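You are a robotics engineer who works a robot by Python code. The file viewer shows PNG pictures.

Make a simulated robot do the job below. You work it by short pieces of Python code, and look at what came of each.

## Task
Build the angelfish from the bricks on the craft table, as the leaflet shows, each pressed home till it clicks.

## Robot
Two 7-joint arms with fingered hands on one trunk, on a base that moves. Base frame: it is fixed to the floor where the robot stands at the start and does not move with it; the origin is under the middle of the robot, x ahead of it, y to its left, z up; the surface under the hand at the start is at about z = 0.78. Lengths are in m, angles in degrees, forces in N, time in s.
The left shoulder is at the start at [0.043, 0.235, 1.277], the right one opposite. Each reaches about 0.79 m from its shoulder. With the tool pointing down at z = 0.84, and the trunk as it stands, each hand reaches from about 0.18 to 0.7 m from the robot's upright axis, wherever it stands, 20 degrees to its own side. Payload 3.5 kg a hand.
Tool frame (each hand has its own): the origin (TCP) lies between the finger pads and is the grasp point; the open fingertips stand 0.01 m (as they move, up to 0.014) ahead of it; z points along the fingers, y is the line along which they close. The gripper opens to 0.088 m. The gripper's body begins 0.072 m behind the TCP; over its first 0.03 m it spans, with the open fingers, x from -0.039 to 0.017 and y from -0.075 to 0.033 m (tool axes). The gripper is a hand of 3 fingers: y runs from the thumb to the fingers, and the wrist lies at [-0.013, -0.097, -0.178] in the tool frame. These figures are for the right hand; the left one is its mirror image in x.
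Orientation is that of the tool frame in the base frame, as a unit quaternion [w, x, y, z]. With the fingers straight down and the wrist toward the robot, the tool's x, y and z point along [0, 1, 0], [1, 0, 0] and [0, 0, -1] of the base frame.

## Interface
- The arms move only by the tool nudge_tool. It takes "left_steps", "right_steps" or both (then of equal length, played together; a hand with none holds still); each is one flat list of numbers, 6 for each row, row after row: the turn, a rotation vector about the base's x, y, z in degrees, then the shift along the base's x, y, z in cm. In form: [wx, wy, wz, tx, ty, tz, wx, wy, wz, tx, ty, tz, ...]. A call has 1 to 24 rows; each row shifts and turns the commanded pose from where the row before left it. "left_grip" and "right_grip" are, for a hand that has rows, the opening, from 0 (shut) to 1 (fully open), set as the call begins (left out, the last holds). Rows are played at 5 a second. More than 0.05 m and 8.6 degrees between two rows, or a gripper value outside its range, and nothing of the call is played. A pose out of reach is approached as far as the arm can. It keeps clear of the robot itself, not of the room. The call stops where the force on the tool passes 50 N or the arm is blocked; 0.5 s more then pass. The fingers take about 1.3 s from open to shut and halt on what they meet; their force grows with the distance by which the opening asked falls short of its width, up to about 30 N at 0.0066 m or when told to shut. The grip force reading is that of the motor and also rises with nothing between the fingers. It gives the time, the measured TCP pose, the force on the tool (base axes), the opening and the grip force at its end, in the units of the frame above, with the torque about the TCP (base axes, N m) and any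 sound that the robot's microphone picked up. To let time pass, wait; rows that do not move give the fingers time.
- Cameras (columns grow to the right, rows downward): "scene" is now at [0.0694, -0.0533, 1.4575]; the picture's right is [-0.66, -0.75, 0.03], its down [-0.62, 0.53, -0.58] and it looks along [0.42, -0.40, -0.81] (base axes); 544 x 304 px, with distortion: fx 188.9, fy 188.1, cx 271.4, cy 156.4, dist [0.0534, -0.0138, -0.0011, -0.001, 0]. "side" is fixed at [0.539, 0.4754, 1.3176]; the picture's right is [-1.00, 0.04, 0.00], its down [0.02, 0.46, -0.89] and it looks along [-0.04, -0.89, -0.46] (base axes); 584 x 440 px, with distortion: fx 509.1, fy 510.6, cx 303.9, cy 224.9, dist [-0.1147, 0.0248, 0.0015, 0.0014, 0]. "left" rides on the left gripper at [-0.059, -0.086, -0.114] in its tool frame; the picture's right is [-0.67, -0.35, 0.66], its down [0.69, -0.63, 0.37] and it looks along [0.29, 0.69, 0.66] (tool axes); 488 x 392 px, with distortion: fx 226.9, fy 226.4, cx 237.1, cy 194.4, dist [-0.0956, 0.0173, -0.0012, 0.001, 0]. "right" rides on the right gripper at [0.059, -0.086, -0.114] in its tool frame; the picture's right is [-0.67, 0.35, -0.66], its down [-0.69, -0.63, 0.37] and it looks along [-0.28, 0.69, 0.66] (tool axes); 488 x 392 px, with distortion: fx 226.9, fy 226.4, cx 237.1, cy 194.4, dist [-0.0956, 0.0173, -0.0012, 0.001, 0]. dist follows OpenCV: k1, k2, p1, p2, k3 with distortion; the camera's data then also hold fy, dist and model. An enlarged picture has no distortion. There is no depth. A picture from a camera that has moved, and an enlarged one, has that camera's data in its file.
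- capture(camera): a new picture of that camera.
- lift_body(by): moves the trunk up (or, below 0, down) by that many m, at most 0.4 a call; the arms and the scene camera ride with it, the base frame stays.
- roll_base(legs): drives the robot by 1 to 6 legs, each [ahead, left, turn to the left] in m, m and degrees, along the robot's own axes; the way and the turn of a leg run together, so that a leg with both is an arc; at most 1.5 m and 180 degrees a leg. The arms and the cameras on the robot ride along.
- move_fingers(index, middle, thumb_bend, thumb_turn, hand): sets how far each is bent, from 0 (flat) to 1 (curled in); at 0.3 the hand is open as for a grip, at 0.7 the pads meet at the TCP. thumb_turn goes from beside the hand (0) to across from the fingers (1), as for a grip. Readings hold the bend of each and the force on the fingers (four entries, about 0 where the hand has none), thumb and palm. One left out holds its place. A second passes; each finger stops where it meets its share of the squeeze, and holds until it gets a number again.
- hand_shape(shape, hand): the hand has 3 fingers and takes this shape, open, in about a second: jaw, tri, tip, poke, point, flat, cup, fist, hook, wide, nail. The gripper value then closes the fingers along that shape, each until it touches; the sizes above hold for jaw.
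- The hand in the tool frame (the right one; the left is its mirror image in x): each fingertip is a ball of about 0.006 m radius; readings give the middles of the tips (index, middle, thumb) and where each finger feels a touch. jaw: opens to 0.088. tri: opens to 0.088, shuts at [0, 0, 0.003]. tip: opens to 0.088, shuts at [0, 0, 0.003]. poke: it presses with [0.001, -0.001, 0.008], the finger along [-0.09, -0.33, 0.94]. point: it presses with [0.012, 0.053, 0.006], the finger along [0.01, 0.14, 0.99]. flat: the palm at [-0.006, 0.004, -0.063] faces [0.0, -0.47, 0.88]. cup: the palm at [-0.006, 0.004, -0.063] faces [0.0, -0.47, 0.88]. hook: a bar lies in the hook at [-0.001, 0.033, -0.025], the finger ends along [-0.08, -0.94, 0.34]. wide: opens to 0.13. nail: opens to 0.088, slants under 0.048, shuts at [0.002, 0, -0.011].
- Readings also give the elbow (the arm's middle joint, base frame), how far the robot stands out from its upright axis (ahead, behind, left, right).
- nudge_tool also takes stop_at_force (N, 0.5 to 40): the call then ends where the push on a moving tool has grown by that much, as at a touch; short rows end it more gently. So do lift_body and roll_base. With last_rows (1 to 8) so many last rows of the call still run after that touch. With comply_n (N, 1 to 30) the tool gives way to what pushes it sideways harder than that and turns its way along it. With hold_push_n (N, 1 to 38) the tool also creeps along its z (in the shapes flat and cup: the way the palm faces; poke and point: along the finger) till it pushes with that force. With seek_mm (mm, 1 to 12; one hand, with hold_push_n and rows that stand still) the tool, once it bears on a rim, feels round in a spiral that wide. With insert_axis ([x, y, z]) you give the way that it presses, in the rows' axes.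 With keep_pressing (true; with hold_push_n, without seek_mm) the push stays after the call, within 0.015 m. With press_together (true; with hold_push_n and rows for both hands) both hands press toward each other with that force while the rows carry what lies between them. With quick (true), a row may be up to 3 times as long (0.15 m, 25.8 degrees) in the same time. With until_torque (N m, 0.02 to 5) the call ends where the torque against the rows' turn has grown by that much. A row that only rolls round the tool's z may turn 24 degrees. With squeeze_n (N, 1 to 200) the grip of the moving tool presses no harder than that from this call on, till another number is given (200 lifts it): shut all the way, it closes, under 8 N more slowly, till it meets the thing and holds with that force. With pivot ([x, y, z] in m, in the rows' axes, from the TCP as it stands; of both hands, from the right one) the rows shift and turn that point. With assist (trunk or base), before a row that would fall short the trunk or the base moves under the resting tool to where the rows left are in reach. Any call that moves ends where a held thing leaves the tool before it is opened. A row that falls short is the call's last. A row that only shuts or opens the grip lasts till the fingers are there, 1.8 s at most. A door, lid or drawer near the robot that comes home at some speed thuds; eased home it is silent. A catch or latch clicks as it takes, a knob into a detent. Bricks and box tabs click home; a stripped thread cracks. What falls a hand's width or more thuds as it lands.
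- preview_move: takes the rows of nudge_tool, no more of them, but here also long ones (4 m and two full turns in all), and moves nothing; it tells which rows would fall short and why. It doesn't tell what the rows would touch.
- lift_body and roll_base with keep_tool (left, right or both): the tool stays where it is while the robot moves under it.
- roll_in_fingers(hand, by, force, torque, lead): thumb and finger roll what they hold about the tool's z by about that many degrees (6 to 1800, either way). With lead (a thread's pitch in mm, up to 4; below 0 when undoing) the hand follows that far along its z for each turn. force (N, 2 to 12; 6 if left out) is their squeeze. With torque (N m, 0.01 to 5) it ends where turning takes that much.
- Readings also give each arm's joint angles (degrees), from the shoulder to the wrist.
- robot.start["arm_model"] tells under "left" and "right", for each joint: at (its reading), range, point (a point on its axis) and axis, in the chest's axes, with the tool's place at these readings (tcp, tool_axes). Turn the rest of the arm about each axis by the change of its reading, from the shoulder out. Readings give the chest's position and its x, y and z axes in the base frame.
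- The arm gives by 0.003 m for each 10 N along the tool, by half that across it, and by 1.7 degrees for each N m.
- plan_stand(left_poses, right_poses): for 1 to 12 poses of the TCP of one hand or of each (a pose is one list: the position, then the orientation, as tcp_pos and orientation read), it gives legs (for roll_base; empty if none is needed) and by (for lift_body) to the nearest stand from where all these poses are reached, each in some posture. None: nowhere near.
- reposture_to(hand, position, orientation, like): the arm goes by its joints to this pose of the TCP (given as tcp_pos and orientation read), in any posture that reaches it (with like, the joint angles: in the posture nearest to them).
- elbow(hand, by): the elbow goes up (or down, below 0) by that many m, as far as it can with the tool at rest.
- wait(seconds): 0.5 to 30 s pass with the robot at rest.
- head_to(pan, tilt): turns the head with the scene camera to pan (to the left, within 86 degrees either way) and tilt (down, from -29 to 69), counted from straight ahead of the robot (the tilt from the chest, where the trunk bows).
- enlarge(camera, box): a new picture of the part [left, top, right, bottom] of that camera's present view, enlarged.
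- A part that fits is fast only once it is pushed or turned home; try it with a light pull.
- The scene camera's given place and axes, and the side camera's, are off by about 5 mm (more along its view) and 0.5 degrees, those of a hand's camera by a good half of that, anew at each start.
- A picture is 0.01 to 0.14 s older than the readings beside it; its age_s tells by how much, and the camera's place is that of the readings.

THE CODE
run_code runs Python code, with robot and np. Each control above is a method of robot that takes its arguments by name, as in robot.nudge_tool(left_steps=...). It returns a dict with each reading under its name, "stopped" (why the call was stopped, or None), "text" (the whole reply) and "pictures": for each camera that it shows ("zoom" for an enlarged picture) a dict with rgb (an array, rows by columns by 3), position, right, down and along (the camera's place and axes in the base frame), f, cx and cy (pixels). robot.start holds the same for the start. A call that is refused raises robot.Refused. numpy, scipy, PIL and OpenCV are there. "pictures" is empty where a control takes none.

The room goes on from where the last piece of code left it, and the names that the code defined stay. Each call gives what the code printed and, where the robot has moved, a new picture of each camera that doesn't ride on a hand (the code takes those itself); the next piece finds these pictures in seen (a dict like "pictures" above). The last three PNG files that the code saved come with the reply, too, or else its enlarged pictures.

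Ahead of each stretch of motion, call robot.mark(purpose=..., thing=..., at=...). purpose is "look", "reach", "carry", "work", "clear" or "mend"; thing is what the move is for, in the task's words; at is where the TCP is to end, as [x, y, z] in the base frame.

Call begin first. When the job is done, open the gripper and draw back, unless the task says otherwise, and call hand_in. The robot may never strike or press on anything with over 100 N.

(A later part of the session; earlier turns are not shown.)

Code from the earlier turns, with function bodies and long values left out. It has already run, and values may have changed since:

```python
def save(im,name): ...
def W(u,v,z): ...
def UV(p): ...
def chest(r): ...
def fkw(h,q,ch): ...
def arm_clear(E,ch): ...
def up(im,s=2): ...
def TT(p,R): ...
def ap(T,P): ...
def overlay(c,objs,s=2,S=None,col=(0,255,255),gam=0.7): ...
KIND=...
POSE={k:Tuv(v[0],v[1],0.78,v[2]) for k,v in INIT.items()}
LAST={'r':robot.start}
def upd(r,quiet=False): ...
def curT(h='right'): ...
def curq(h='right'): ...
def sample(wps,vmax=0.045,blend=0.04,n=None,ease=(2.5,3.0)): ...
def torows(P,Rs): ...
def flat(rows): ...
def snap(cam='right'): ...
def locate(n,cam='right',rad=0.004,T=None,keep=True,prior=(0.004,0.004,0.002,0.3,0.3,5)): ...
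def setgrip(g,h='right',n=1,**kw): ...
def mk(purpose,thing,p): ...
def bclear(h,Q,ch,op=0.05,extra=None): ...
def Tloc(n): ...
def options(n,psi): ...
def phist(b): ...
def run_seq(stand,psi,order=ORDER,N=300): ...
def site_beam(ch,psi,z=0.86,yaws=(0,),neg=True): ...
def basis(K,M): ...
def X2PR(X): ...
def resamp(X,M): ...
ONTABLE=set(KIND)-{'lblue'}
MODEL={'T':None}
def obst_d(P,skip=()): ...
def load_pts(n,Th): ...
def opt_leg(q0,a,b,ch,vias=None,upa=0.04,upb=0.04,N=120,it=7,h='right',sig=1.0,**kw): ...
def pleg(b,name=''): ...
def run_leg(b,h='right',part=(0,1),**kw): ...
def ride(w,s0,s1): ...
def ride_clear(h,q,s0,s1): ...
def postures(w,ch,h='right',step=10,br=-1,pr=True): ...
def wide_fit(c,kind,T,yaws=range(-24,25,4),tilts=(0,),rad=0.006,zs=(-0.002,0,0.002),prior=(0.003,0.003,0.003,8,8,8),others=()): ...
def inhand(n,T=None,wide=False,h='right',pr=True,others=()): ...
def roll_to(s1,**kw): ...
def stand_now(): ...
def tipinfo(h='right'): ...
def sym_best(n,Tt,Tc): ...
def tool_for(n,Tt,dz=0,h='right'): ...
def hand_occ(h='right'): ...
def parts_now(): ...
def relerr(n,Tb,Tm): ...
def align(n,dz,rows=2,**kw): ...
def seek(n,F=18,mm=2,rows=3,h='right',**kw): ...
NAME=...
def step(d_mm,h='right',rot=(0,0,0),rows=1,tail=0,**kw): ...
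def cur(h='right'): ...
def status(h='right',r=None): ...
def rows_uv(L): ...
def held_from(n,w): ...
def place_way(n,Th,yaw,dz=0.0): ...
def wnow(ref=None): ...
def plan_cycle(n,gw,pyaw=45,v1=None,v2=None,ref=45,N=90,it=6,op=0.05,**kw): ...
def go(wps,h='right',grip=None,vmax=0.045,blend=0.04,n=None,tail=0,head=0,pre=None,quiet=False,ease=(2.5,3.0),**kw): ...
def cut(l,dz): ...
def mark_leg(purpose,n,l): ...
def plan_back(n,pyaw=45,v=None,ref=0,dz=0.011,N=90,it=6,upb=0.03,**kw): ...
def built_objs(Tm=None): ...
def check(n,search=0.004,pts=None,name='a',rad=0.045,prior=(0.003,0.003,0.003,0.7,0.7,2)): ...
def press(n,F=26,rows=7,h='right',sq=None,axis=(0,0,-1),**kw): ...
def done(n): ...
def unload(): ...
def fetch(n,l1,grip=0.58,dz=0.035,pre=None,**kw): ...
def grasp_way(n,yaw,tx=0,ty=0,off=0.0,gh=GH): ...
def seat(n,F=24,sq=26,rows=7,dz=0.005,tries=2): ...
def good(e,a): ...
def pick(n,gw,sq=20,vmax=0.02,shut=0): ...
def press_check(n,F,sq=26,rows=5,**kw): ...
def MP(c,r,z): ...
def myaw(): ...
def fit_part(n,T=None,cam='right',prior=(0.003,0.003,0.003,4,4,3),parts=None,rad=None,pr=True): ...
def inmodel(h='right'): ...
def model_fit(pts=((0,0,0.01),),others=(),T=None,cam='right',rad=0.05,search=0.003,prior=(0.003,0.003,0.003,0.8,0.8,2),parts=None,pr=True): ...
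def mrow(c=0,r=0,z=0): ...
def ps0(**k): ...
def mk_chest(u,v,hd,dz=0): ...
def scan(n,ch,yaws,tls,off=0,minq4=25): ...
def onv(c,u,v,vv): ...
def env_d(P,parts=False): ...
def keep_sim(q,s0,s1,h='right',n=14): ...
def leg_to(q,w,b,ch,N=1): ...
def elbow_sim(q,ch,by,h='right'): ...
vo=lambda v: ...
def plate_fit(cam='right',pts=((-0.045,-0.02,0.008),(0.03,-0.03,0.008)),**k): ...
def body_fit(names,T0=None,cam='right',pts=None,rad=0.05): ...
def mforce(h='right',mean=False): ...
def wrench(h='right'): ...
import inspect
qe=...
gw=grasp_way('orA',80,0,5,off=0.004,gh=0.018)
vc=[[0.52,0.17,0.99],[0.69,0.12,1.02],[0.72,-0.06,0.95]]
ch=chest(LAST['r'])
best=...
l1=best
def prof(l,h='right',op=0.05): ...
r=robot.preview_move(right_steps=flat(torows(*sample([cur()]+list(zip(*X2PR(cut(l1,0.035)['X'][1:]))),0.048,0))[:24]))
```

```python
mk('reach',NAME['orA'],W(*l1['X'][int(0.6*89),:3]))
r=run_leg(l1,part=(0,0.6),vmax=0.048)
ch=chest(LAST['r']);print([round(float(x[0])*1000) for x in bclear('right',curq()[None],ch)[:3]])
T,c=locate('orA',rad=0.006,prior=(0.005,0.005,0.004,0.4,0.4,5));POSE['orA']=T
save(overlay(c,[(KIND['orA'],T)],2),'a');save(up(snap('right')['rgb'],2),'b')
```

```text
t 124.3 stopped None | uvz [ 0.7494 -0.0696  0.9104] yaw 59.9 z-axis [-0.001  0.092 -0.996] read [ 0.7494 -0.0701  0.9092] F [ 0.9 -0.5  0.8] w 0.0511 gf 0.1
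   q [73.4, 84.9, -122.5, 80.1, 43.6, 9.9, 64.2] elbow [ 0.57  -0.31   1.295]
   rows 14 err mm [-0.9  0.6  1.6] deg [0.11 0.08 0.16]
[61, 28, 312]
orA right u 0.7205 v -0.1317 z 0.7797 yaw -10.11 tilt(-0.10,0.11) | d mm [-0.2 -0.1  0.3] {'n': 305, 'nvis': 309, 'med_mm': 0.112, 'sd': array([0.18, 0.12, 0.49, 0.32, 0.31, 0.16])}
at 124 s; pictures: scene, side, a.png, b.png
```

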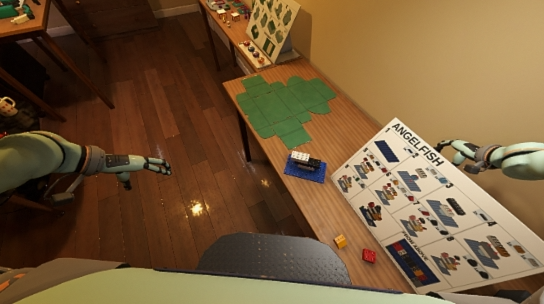

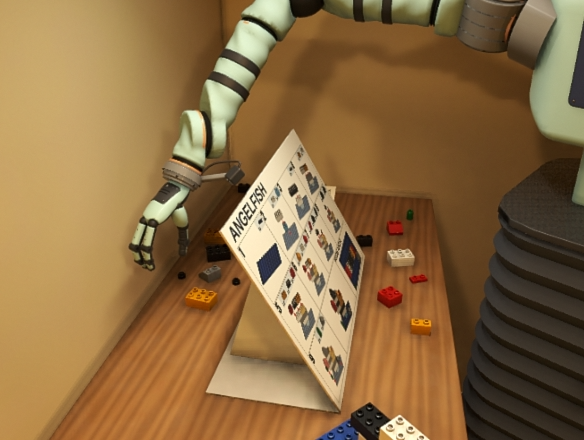

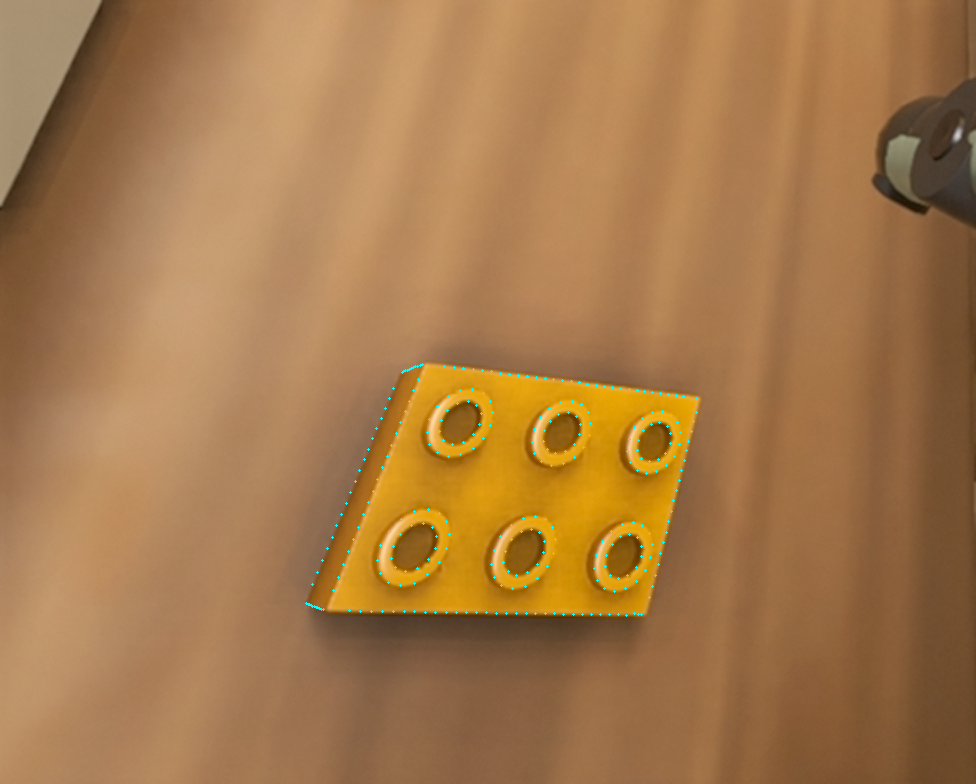

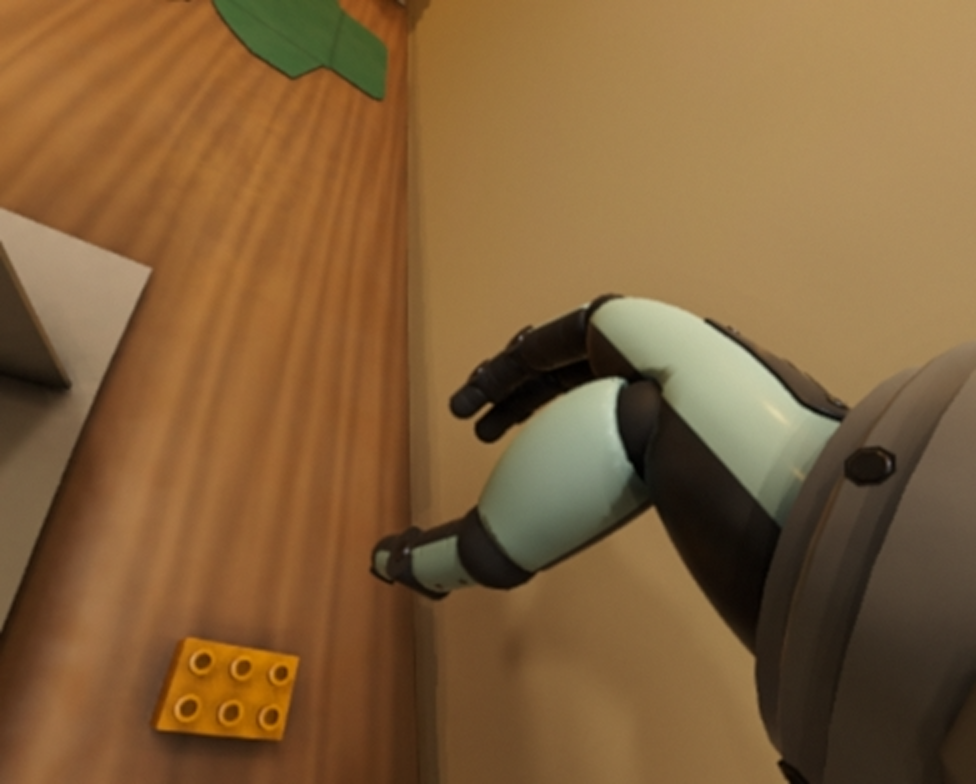

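```python
gw=grasp_way('orA',80,0,5,off=0.005,gh=0.018);ch=chest(LAST['r'])
l=opt_leg(curq(),wnow(60),gw,ch,vias=[[0.735,-0.105,0.875]],upa=0,upb=0.05,skip=('orA',),N=100,it=5,op=0.05,endm=0.01);pleg(l)
print(l['X'][::8].round(3))
if l['info'][0]>20 and l['info'][1]>15:
    mark_leg('reach','orA',l);r=run_leg(l,vmax=0.03)
    T,c=locate('orA',rad=0.003,prior=(0.004,0.004,0.004,0.4,0.4,5));print('in tool',(ap(np.linalg.inv(curT()),T[:3,3])*1000).round(1));save(overlay(c,[(KIND['orA'],T)],2),'a')
```

```text
cost 0.50 arm/hand/self/joint/err/viol/len [ 28  29 302  22   0   0  14] qend [  55   71 -124   58   30   40   51]
[[ 0.749 -0.07   0.91  59.933 -4.535  2.71 ]
 [ 0.741 -0.083  0.888 64.474 -4.251  3.01 ]
 [ 0.733 -0.095  0.871 68.346 -3.694  3.359]
 [ 0.728 -0.104  0.857 71.58  -2.969  3.727]
 [ 0.724 -0.112  0.846 74.206 -2.183  4.085]
 [ 0.721 -0.118  0.837 76.255 -1.44   4.401]
 [ 0.719 -0.122  0.83  77.76  -0.846  4.649]
 [ 0.717 -0.125  0.824 78.779 -0.441  4.817]
 [ 0.716 -0.127  0.818 79.407 -0.192  4.92 ]
 [ 0.716 -0.128  0.812 79.739 -0.06   4.975]
 [ 0.715 -0.129  0.806 79.868 -0.009  4.996]
 [ 0.715 -0.129  0.799 79.89  -0.     5.   ]]
t 126.9 stopped None | uvz [ 0.7155 -0.1292  0.7981] yaw 79.6 z-axis [-0.086  0.009 -0.996] read [ 0.7147 -0.1292  0.7978] F [-0.9  1.  -0.2] w 0.0511 gf 0.0
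   q [55.0, 71.9, -122.6, 59.2, 29.3, 38.1, 51.8] elbow [ 0.57  -0.285  1.208]
   rows 8 err mm [ 0.  -0.4  0.3] deg [-0.36 -0.01 -0.27]
orA right u 0.7213 v -0.1325 z 0.7801 yaw -10.07 tilt(-0.30,-0.13) | d mm [ 0.8 -0.8  0.4] {'n': 193, 'nvis': 196, 'med_mm': 0.072, 'sd': array([0.15, 0.36, 0.42, 0.29, 0.25, 0.22])}
in tool [-7.8 -2.1 17.4]
at 127 s; pictures: scene, side, a.png
```

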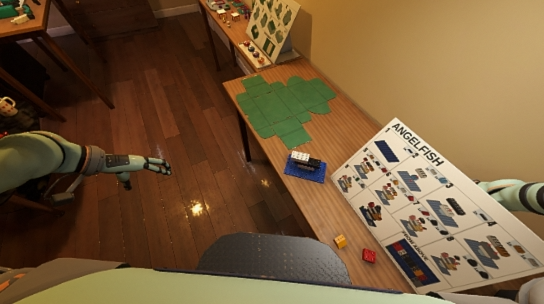

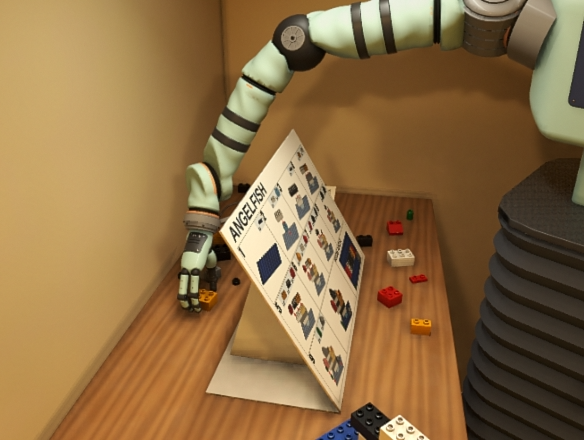

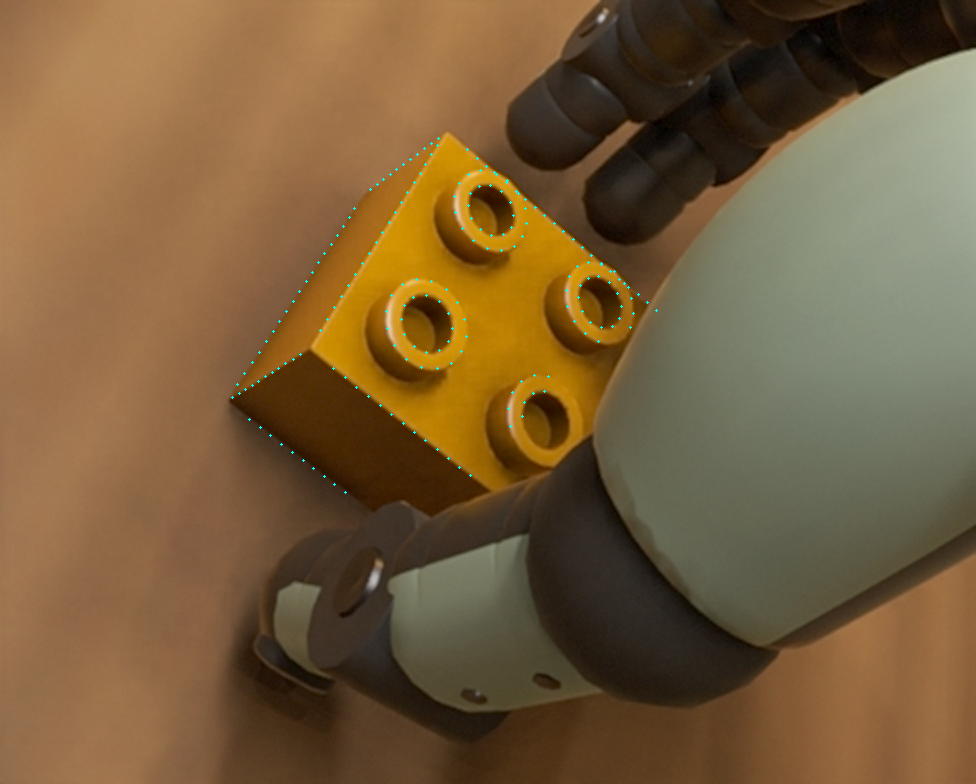

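```python
POSE['orA']=T
setgrip(0,squeeze_n=20);ONTABLE.discard('orA');T,c=inhand('orA',POSE['orA']);save(overlay(c,[(KIND['orA'],T)],2),'a')
best=None
for k in range(2):
    l=plan_back('orA',v=vc[::-1],ref=80,dz=0.012,N=120,it=7,upb=0.035)
    if best is None or l['cost']<best['cost']: best=l
l2=best;prof(l2,op=0.03)
```

```text
t 128.4 stopped None | uvz [ 0.7154 -0.1292  0.798 ] yaw 79.6 z-axis [-0.086  0.01  -0.996] read [ 0.7147 -0.1291  0.7978] F [0.7 0.1 1.1] w 0.0255 gf 20.2
   q [55.0, 71.9, -122.6, 59.2, 29.2, 38.1, 51.8] elbow [ 0.57  -0.285  1.208]
   tips [[0.0052, 0.0177, 0.003], [-0.009, 0.0183, 0.0041], [-0.0002, -0.02, 0.0025]] ff [9.2, 6.3, 0.0, 0.0, 15.5, 0.0]
held orA u 0.7212 v -0.1330 z 0.7802 yaw -10.93 tilt(0.04,0.18) in tool mm [-7.91 -2.64 17.28] x-axis [-0.996 -0.01  -0.086] z [ 0.086 -0.003 -0.996] {'n': 169, 'nvis': 171, 'med_mm': 0.062, 'sd': array([0.16, 0.43, 0.49, 0.43, 0.31, 0.22])}
  back  cost 1.16 arm/hand/self/joint/err/viol/len [ 28  25 175  16   1   0  75] qend [  84   40 -117  105   48  -67  148]
  back  cost 1.13 arm/hand/self/joint/err/viol/len [ 28  24 175  15   1   0  72] qend [  82   41 -114  105   48  -69  146]
0 part 0.00 [ 0.72 -0.13  0.8  79.63  0.34  4.95] [  55   71 -123   58   29   39   52] 28 32 24
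2 part 0.07 [ 0.72 -0.13  0.82 79.4   0.23  4.96] [  58   75 -124   63   28   37   53] 38 38 23
4 part 0.15 [ 0.72 -0.12  0.84 77.5  -0.68  5.04] [  62   78 -125   67   28   35   55] 45 45 22
6 part 0.20 [ 0.73 -0.12  0.86 74.02 -2.36  5.2 ] [  65   81 -125   70   29   32   58] 44 49 22
8 part 0.25 [ 0.74 -0.1   0.89 70.32 -4.29  5.35] [  68   84 -125   74   31   28   61] 44 44 22
10 part 0.29 [ 0.74 -0.08  0.91 67.4  -6.15  5.43] [  72   85 -125   77   33   24   64] 46 35 22
12 part 0.33 [ 0.74 -0.06  0.93 65.84 -7.68  5.42] [  77   86 -125   79   34   20   67] 50 30 22
14 part 0.36 [ 0.74 -0.03  0.95 65.79 -8.76  5.31] [  81   84 -126   80   34   17   71] 55 27 21
16 part 0.39 [ 0.73  0.01  0.96 66.62 -9.49  5.15] [  85   82 -128   80   34   14   74] 62 26 19
18 part 0.42 [ 0.72  0.04  0.98 67.8  -9.94  4.98] [  89   78 -130   80   34   12   77] 71 27 17
20 part 0.45 [  0.71   0.07   0.99  68.93 -10.12   4.84] [  92   74 -131   81   35    9   80] 73 29 16
22 part 0.48 [  0.69   0.11   1.    69.57 -10.01   4.76] [  95   70 -132   82   37    6   83] 69 34 15
24 part 0.52 [ 0.66  0.14  1.   69.13 -9.53  4.8 ] [  98   67 -131   84   40    0   86] 62 30 16
26 part 0.55 [ 0.63  0.16  1.   67.33 -8.7   4.97] [  98   65 -128   88   44   -9   90] 60 26 19
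28 part 0.58 [ 0.59  0.17  1.   64.51 -7.59  5.23] [  97   64 -123   93   46  -20   96] 67 31 24
30 part 0.62 [ 0.55  0.18  1.   61.15 -6.33  5.49] [  97   62 -119   98   48  -31  104] 83 51 28
32 part 0.66 [ 0.52  0.18  0.99 57.63 -4.99  5.7 ] [  96   59 -117  102   49  -42  113] 106 77 30
34 part 0.70 [ 0.49  0.18  0.98 54.34 -3.65  5.77] [  95   56 -115  106   51  -50  122] 129 101 32
36 part 0.74 [ 0.46  0.17  0.97 51.51 -2.37  5.7 ] [  93   52 -114  108   52  -58  130] 149 116 33
38 part 0.79 [ 0.44  0.16  0.95 49.22 -1.23  5.52] [  92   49 -114  110   53  -63  136] 162 122 33
40 part 0.84 [ 0.42  0.15  0.93 47.49 -0.31  5.31] [  89   47 -114  110   53  -67  142] 167 121 30
42 part 0.91 [ 0.41  0.15  0.91 46.5   0.22  5.18] [  86   44 -114  109   51  -69  145] 160 115 27
44 part 0.98 [ 0.41  0.15  0.88 46.3   0.33  5.15] [  84   42 -114  106   49  -69  146] 151 106 26
at 128 s; pictures: scene, side, a.png
```

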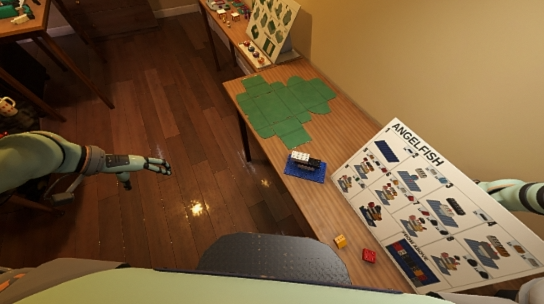

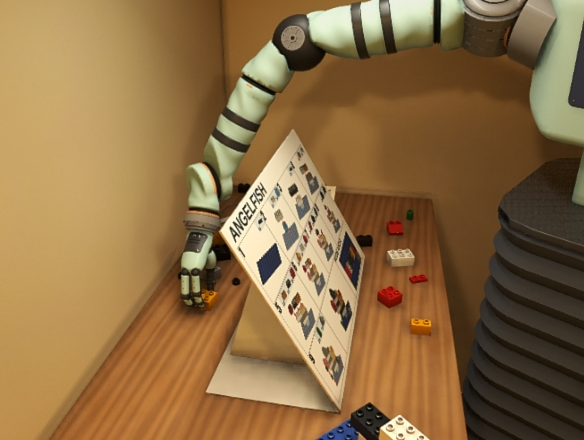

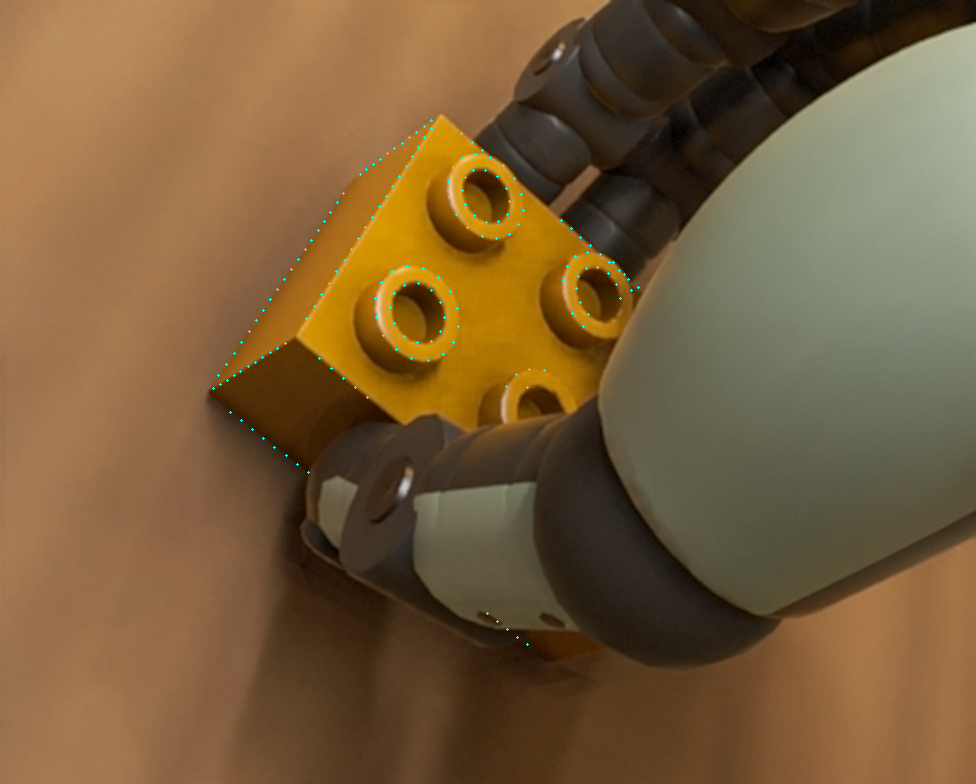

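```python
l=cut(l2,0.012);mark_leg('carry','orA',l);r=run_leg(l,vmax=0.048);e,a=check('orA')
```

```text
t 133.0 stopped None | uvz [0.4088 0.1463 0.8838] yaw 46.4 z-axis [-0.068  0.064 -0.996] read [0.4075 0.147  0.8834] F [ 0.3 -0.1 -0.6] w 0.0229 gf 19.6
   q [82.9, 42.5, -113.1, 106.8, 48.5, -70.1, 145.7] elbow [ 0.519 -0.091  1.254]
   rows 18 err mm [ 0.4 -0.6 -1.5] deg [ 0.36 -0.08  0.08]
held orA u 0.4119 v 0.1393 z 0.8658 yaw -44.77 tilt(-0.13,-0.01) in tool mm [-8.65 -2.91 17.3 ] x-axis [-0.995 -0.02  -0.095] z [ 0.095 -0.002 -0.995] {'n': 161, 'nvis': 162, 'med_mm': 0.089, 'sd': array([0.17, 0.45, 0.5 , 0.46, 0.34, 0.23])}
model right u 0.3943 v 0.1573 z 0.7794 yaw -44.31 tilt(-0.17,-0.21) | d mm [ 0.8  0.1 -0.1] {'n': 2427, 'nvis': 2600, 'med_mm': 0.132, 'sd': array([0.03, 0.03, 0.09, 0.04, 0.03, 0.03])}
  >> orA off its seat (col,row,up) mm [ 1.09 -0.21 22.37] deg [-0.17 -0.11 -0.45]
at 133 s; pictures: scene, side, a.png
```

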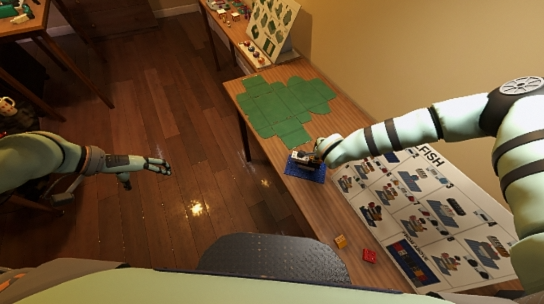

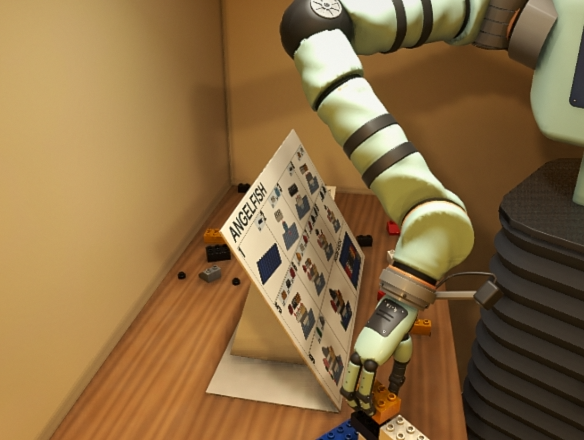

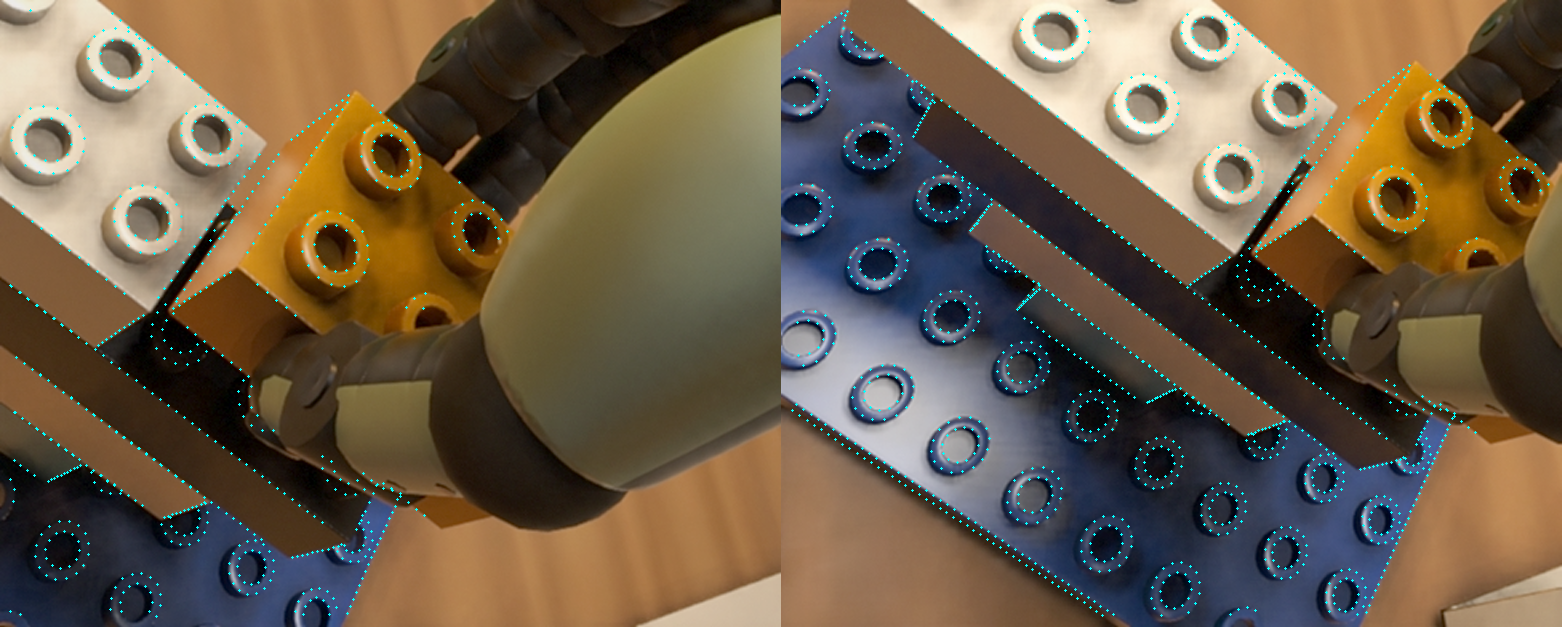

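```python
def align2(n,dz,off=(0,0),rows=2,**kw):
    Tt=MODEL['T']@TT([off[0],off[1],0],np.eye(3))@Tloc(n);tg=tool_for(n,Tt,dz);mk('carry',NAME[n],tg[0]);return go([tg],n=rows,**kw)
align2('orA',0.0052,(0.0005,0),rows=3);e,a=check('orA',search=0.0024)
```

```text
t 133.9 stopped None | uvz [0.4087 0.1481 0.8669] yaw 46.9 z-axis [-0.069  0.061 -0.996] read [0.4085 0.1486 0.8671] F [ 0.2 -0.8  0.9] w 0.022 gf 19.4
   q [81.5, 40.9, -114.0, 104.3, 46.5, -68.4, 145.9] elbow [ 0.516 -0.091  1.242]
   rows 3 err mm [0.1 1.2 0.3] deg [-0.34  0.1   0.04]
held orA u 0.4121 v 0.1412 z 0.8487 yaw -43.64 tilt(0.03,0.01) in tool mm [-8.84 -2.62 17.51] x-axis [-0.996 -0.009 -0.092] z [ 0.092 -0.002 -0.996] {'n': 146, 'nvis': 162, 'med_mm': 0.107, 'sd': array([0.21, 0.46, 0.51, 0.47, 0.44, 0.26])}
model right u 0.3940 v 0.1583 z 0.7786 yaw -44.29 tilt(-0.12,-0.20) | d mm [-0.3  0.9 -0.8] {'n': 2304, 'nvis': 2438, 'med_mm': 0.131, 'sd': array([0.03, 0.03, 0.09, 0.04, 0.03, 0.03])}
  >> orA off its seat (col,row,up) mm [0.81 0.71 6.07] deg [-0.25 -0.03  0.66]
at 134 s; pictures: scene, side, a.png
```

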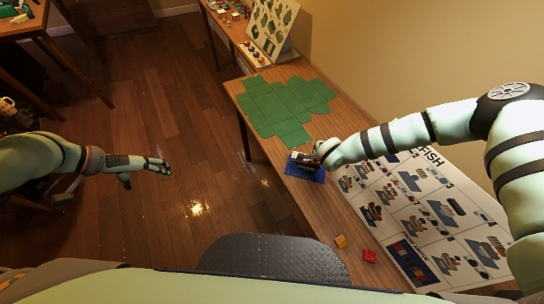

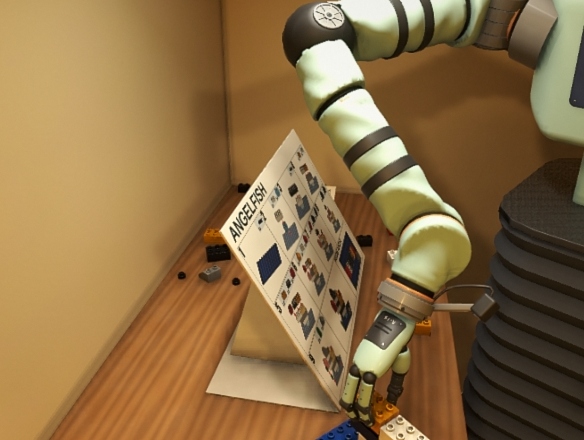

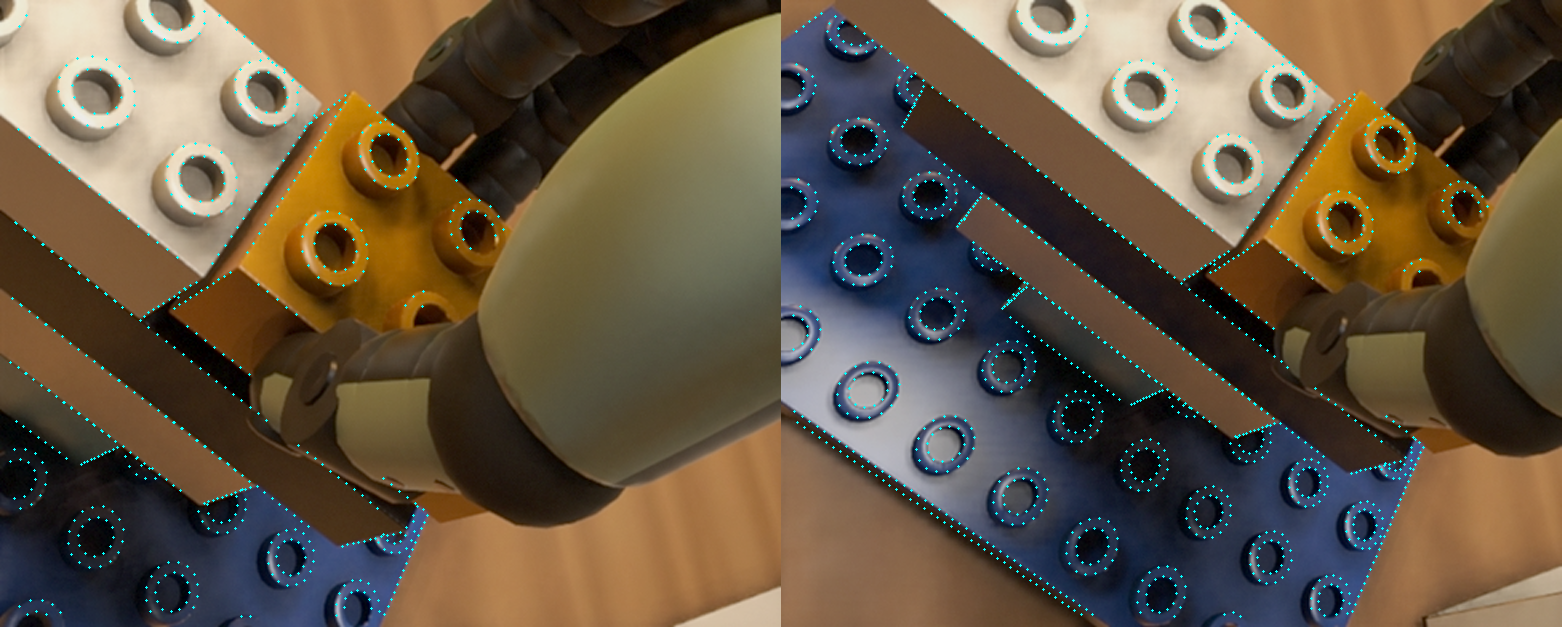

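```python
def mstep(c,r_,z,rot=(0,0,0),h='right',**kw):
    Rm=MODEL['T'][:3,:3];return step(UV(Rm@np.array([c,r_,z],float)),h=h,rot=UV(Rm@np.array(rot,float)),**kw)
mstep(-0.6,-0.6,-1.2,rot=(0,0,-0.4))
r=press('orA',24,rows=7,sq=26,comply_n=1);wrench();e,a=check('orA');print([l for l in r['text'].split('\n') if 'heard' in l])
```

```text
t 134.3 stopped None | uvz [0.4067 0.148  0.8655] yaw 46.5 z-axis [-0.068  0.062 -0.996] read [0.4069 0.1485 0.8654] F [0.3 0.2 0.5] w 0.022 gf 19.8
   q [81.3, 40.5, -113.9, 104.0, 46.8, -68.8, 146.2] elbow [ 0.515 -0.088  1.239]
t 135.9 stopped None | uvz [0.4075 0.149  0.8599] yaw 46.5 z-axis [-0.062  0.068 -0.996] read [0.4072 0.1492 0.8588] F [ 0.1 -1.  23. ] w 0.0215 gf 25.6
   q [79.8, 39.8, -113.6, 102.3, 45.4, -68.6, 146.2] elbow [ 0.511 -0.087  1.232]
   >> heard: click
   t 135.9 tips [[0.0023, 0.0171, 0.0029], [-0.0092, 0.0166, 0.0027], [0.0002, -0.0208, 0.0021]] ff [16.6, 10.6, 0.0, 0.0, 28.1, 0.1] w 0.0215 gf 25.6
   mean [0.14, -1.0, 15.29] torque [-0.02, 0.01, 0.06]
   on model F(col,row,z) [ -0.7   0.6 -23. ] line at neck joints (col,row) mm [array([14.7,  3.6]), array([14.1,  4.1])]
held orA u 0.4098 v 0.1423 z 0.8442 yaw -43.82 tilt(0.51,-1.54) in tool mm [-7.69 -3.38 15.  ] x-axis [-0.998 -0.005 -0.067] z [ 0.067 -0.006 -0.998] {'n': 150, 'nvis': 172, 'med_mm': 0.114, 'sd': array([0.25, 0.44, 0.5 , 0.41, 0.45, 0.3 ])}
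model right u 0.3934 v 0.1587 z 0.7799 yaw -44.32 tilt(-0.08,-0.18) | d mm [-0.6  0.4  1.3] {'n': 2249, 'nvis': 2386, 'med_mm': 0.129, 'sd': array([0.03, 0.03, 0.09, 0.04, 0.03, 0.03])}
  >> orA off its seat (col,row,up) mm [-0.94 -0.07  0.3 ] deg [0.56 1.37 0.49]
['heard: click']
at 136 s; pictures: scene, side, a.png
```

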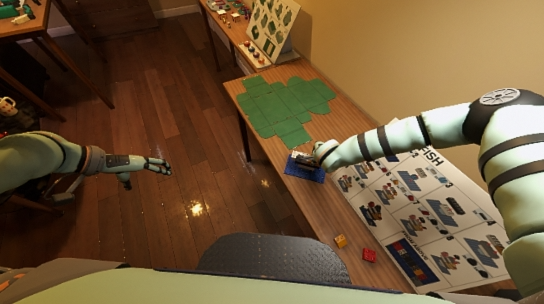

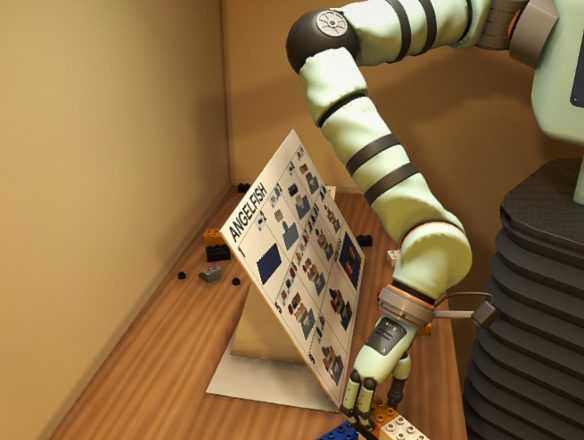

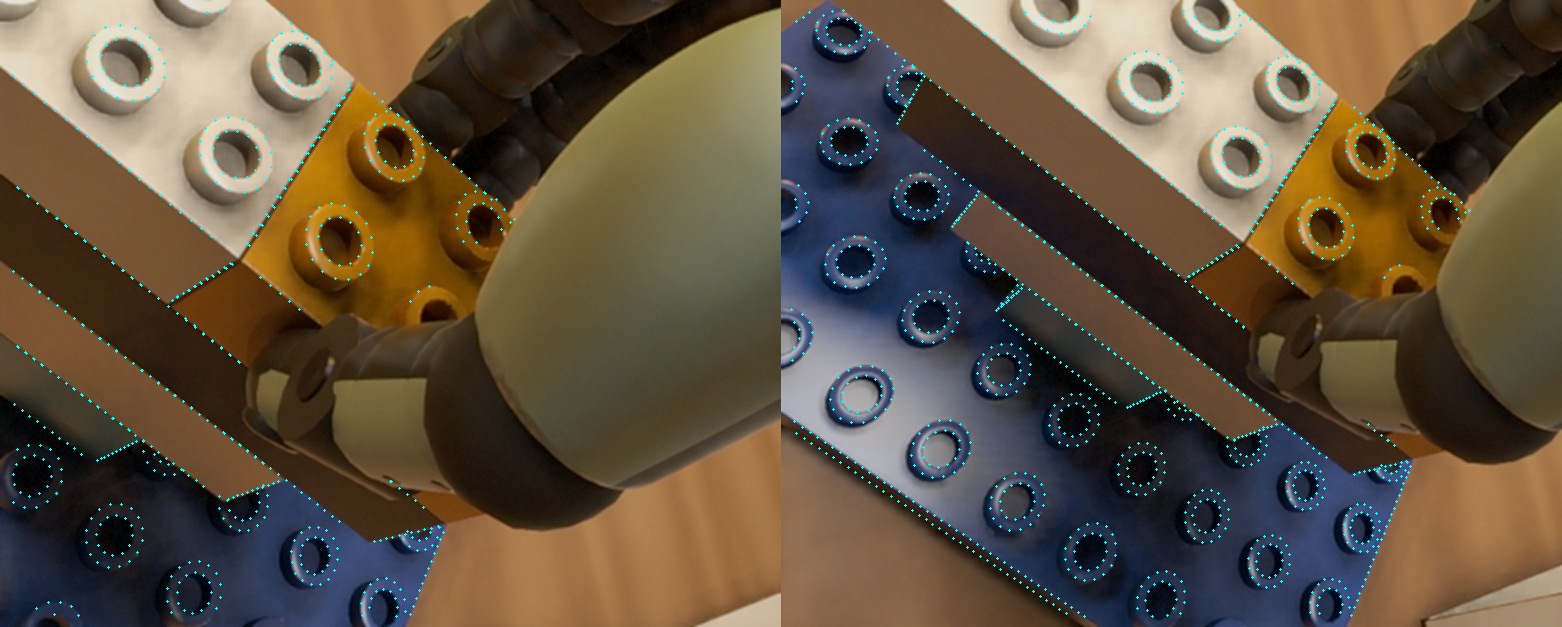

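```python
done('orA');ch=chest(LAST['r'])
tls=[(tx,ty) for tx in (-5,0,5,10) for ty in (-20,-15,-10,-5,0,5)]
for row in scan('blk3',ch,[114,-66],tls)[:14]: print(row)
print()
for row in scan('orB',ch,[96,-84],tls,off=0.008)[:10]: print(row)
```

```text
(33, 114, 10, -15, 33, 51, [43, 78, -123, 53, -131, -53, -148])
(25, -66, 10, 0, 25, 35, [59, 75, -128, 68, 107, -44, 146])
(24, -66, 5, -5, 24, 30, [59, 71, -127, 63, 112, -53, 145])
(26, 114, 5, -15, 26, 43, [35, 77, -113, 46, 14, 61, 4])
(27, 114, 5, -20, 27, 31, [11, 79, -66, 52, -13, 52, 14])
(25, -66, 10, -5, 31, 25, [59, 73, -129, 62, 118, -48, 136])
(21, -66, 0, -10, 21, 25, [55, 68, -119, 56, -103, 66, -71])
(27, 114, 10, -20, 27, 39, [39, 81, -116, 58, 24, 48, -3])
(23, 114, 0, -20, 26, 23, [-1, 68, -29, 43, -48, 65, 22])
(21, 114, 0, -15, 21, 35, [19, 74, -79, 38, -11, 69, 11])
(19, -66, 5, 0, 19, 40, [63, 72, -135, 68, 105, -46, 153])
(23, 114, 10, -10, 23, 39, [19, 78, -72, 47, -29, 56, 32])
(21, -66, 5, -10, 28, 21, [55, 70, -120, 57, 117, -61, 138])
(16, -66, 0, -5, 16, 35, [59, 70, -127, 63, -103, 59, -60])

(41, 96, 10, -15, 43, 41, [-9, 54, 20, 47, 110, -72, -88])
(34, 96, 5, -15, 41, 34, [-9, 60, 4, 41, 133, -67, -98])
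(27, 96, 0, -15, 39, 27, [-5, 56, 16, 34, 130, -77, -100])
(31, 96, 10, -20, 58, 31, [-13, 72, -21, 53, -50, 44, 47])
(27, 96, 10, -10, 27, 34, [-5, 61, 2, 40, 126, -70, -89])
(25, 96, 5, -10, 25, 32, [-1, 56, 19, 32, 118, -82, -91])
(25, 96, 5, -20, 56, 25, [-13, 55, 15, 48, 123, -65, -99])
(18, 96, 0, -20, 55, 18, [-9, 51, 27, 42, 120, -75, -101])
(11, 96, 10, -5, 11, 23, [23, 74, -95, 29, -5, 66, 32])
(9, 96, -5, -20, 53, 9, [-5, 50, 31, 33, 124, -82, -105])
at 136 s; pictures: none, as the robot has not moved
```

```python
import time
t0=time.time();res={}
vr=lambda v:[[0.54,0.16,1.0],[0.73,0.06,1.0],[0.745,v+0.06,0.95]]
for (y,tx,ty) in [(114,5,-15),(114,8,-15),(114,5,-12),(114,4,-18)]:
    gw=grasp_way('blk3',y,tx,ty,off=0.0,gh=0.018)
    l=opt_leg(curq(),wnow(45),gw,ch,vias=vr(-0.292),upa=0.035,upb=0.05,skip=('blk3',),N=120,it=8,op=0.05,endm=0.01);pleg(l,str((y,tx,ty)));res[y,tx,ty]=l
print(time.time()-t0, LAST['r']['trunk travel'] if 'trunk travel' in LAST['r'] else [k for k in LAST['r'] if 'trunk' in k])
```

```text
(114, 5, -15) cost 2.76 arm/hand/self/joint/err/viol/len [ 20  28 172   1   2   0  85] qend [   2   71  -35   46  161  -62 -115]
(114, 8, -15) cost 2.69 arm/hand/self/joint/err/viol/len [ 21  28 172   1   2   0  85] qend [   3   74  -40   50  161  -56 -115]
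(114, 5, -12) cost 2.93 arm/hand/self/joint/err/viol/len [ 17  31 172   1   2   0  89] qend [   6   70  -37   42  161  -67 -111]
(114, 4, -18) cost 2.66 arm/hand/self/joint/err/viol/len [ 23  34 172   1   2   0  88] qend [  -1   70  -30   47  161  -60 -119]
25.369097232818604 ['trunk travel left (down, up)']
at 136 s; pictures: none, as the robot has not moved
```

```python
print(LAST['r']['trunk travel left (down, up)'])
t0=time.time();res={}
def vcor(v,y,tx,ty): return [[0.54,0.167,0.98,53,-4,0],[0.72,0.11,1.0,48,-5,1],[0.757,-0.05,0.93,56,-5,2],[0.75,(v-0.05)/2-0.02,0.90,(56+y)/2+5,tx/2,ty*0.7]]
for (y,tx,ty) in [(114,5,-15),(114,8,-15),(114,5,-12),(114,4,-18)]:
    gw=grasp_way('blk3',y,tx,ty,off=0.0,gh=0.018)
    l=opt_leg(curq(),wnow(45),gw,ch,vias=vcor(-0.292,y,tx,ty),upa=0.035,upb=0.05,skip=('blk3',),N=120,it=8,op=0.05,endm=0.01,sig=0.7);pleg(l,str((y,tx,ty)));res[y,tx,ty]=l
print(time.time()-t0)
```

```text
[-0.333, 0.121]
(114, 5, -15) cost 1.44 arm/hand/self/joint/err/viol/len [ 26  25 172  23   1   0  95] qend [  35   77 -113   46   15   61    4]
(114, 8, -15) cost 1.28 arm/hand/self/joint/err/viol/len [ 30  25 172  16   1   0  93] qend [  41   77 -123   50   21   57    3]
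(114, 5, -12) cost 1.63 arm/hand/self/joint/err/viol/len [ 22  28 172  16   1   0  89] qend [  39   74 -122   42   17   66    6]
(114, 4, -18) cost 1.48 arm/hand/self/joint/err/viol/len [ 25  29 172  20   1   0  93] qend [  31   78 -105   48   14   59    2]
25.23590350151062
at 136 s; pictures: none, as the robot has not moved
```

```python
y,tx,ty=114,6,-15
gw=grasp_way('blk3',y,tx,ty,off=0.0,gh=0.018);best=None
for k in range(2):
    l=opt_leg(curq(),wnow(45),gw,ch,vias=vcor(-0.292,y,tx,ty),upa=0.035,upb=0.05,skip=('blk3',),N=140,it=9,op=0.05,endm=0.01,sig=0.7);pleg(l)
    if best is None or l['cost']<best['cost']: best=l
l1=best;prof(l1)
Th=held_from('blk3',gw);pw=place_way('blk3',Th,45,0.012);print(pw)
l2=opt_leg(l1['Q'][-1],gw,pw,ch,vias=vcor(-0.292,y,tx,ty)[::-1],upa=0.04,upb=0.035,skip=('blk3',),load=load_pts('blk3',Th),N=120,it=8,op=0.03,endm=0.01,sig=0.7);pleg(l2,'back')
```

```text
cost 1.37 arm/hand/self/joint/err/viol/len [ 27  28 172  18   1   0  88] qend [  38   77 -119   48   19   60    3]
 cost 1.37 arm/hand/self/joint/err/viol/len [ 27  27 172  15   1   0  87] qend [  39   77 -120   48   19   60    2]
0 part 0.00 [ 0.41  0.15  0.86 46.47 -0.39  5.29] [  80   40 -114  102   45  -68  146] 140 99 26
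2 part 0.04 [ 0.41  0.15  0.88 46.61 -0.41  5.27] [  83   42 -113  105   48  -69  145] 152 109 27
4 part 0.10 [ 0.42  0.15  0.91 48.47 -0.61  4.95] [  86   45 -113  108   50  -67  141] 162 118 31
6 part 0.16 [ 0.44  0.16  0.93 53.44 -1.17  4.08] [  90   48 -114  107   50  -60  132] 153 117 33
8 part 0.20 [ 0.46  0.17  0.95 59.14 -1.92  3.01] [  93   52 -116  104   49  -50  120] 134 107 31
10 part 0.25 [ 0.5   0.18  0.97 63.69 -2.85  1.93] [  95   54 -118  101   49  -41  109] 110 87 29
12 part 0.28 [ 0.53  0.18  0.98 65.6  -3.94  1.02] [  97   57 -121   97   50  -33  100] 90 64 26
14 part 0.31 [ 0.57  0.17  1.   64.12 -5.14  0.38] [  99   60 -124   94   52  -28   96] 78 43 23
16 part 0.35 [ 0.61  0.16  1.   60.65 -6.34 -0.01] [  99   63 -125   91   52  -26   94] 72 33 22
18 part 0.39 [ 0.65  0.14  1.01 56.91 -7.45 -0.18] [  99   66 -127   89   52  -24   93] 70 27 20
20 part 0.43 [ 0.69  0.11  1.01 54.84 -8.3  -0.13] [  97   70 -128   87   50  -20   90] 70 46 19
22 part 0.46 [ 0.72  0.07  1.   56.71 -8.65  0.12] [  94   74 -129   85   46  -11   85] 72 34 18
24 part 0.51 [ 0.74  0.03  0.98 61.88 -8.45  0.19] [  91   78 -131   81   40    2   79] 77 29 16
26 part 0.55 [ 0.75 -0.01  0.96 68.68 -7.7  -0.37] [  86   80 -132   77   33   14   72] 54 32 15
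28 part 0.58 [ 0.75 -0.05  0.94 75.64 -6.41 -2.02] [  81   82 -131   74   27   24   64] 39 38 16
30 part 0.63 [ 0.76 -0.09  0.92 82.02 -4.61 -4.9 ] [  76   84 -129   73   24   29   55] 34 36 18
32 part 0.67 [ 0.75 -0.13  0.91 88.   -2.47 -8.32] [  71   87 -127   73   22   32   46] 35 39 20
34 part 0.72 [  0.75  -0.17   0.89  93.95  -0.27 -11.31] [  66   89 -125   73   20   35   36] 38 43 22
36 part 0.76 [  0.74  -0.21   0.88 100.06   1.76 -13.2 ] [  61   91 -124   72   18   40   27] 38 46 23
38 part 0.81 [  0.74  -0.24   0.87 105.94   3.54 -14.24] [  57   90 -124   69   16   46   19] 36 46 23
40 part 0.87 [  0.74  -0.27   0.86 111.34   5.08 -14.75] [  51   89 -123   64   15   53   11] 33 47 24
42 part 0.93 [  0.74  -0.29   0.83 114.23   5.89 -14.97] [  45   85 -122   58   16   57    5] 32 46 25
44 part 0.98 [  0.74  -0.29   0.81 114.61   6.   -15.  ] [  41   79 -120   51   19   59    3] 32 46 27
[  0.3876   0.1673   0.8925  45.7048   5.7016 -14.737 ]
back cost 1.39 arm/hand/self/joint/err/viol/len [ 27  30 184  18   2   0  87] qend [  95   24 -121   91   82  -74  130]
at 136 s; pictures: none, as the robot has not moved
```

```python
def heard(r): return [l for l in r['text'].split('\n') if 'heard' in l]
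f=0.82;mk('reach',NAME['blk3'],W(*l1['X'][int(round(f*89)),:3]))
r=run_leg(l1,part=(0,f),grip=0.58,pre=unload()+[(0,0,0)],vmax=0.048)
ch=chest(LAST['r']);print([round(float(x[0])*1000) for x in bclear('right',curq()[None],ch)[:3]])
T,c=locate('blk3',rad=0.006,prior=(0.005,0.005,0.004,0.4,0.4,5));POSE['blk3']=T
save(overlay(c,[(KIND['blk3'],T)],2),'a');save(up(snap('right')['rgb'],2),'b')
```

```text
t 140.8 stopped None | uvz [ 0.74   -0.2533  0.8687] yaw 107.3 z-axis [ 0.259  0.002 -0.966] read [ 0.7417 -0.2538  0.8665] F [-0.2  0.6 -0.2] w 0.0515 gf 0.2
   q [52.8, 92.4, -119.0, 70.2, 12.7, 45.6, 18.4] elbow [ 0.561 -0.369  1.279]
   rows 22 err mm [-0.8 -1.4 -0.8] deg [-0.45 -0.07 -0.21]
[39, 50, 328]
blk3 right u 0.7414 v -0.2939 z 0.7796 yaw 24.56 tilt(-0.41,0.01) | d mm [ 0.8 -2.5  2.2] {'n': 329, 'nvis': 345, 'med_mm': 0.091, 'sd': array([0.19, 0.11, 0.34, 0.25, 0.26, 0.15])}
at 141 s; pictures: scene, side, a.png, b.png
```

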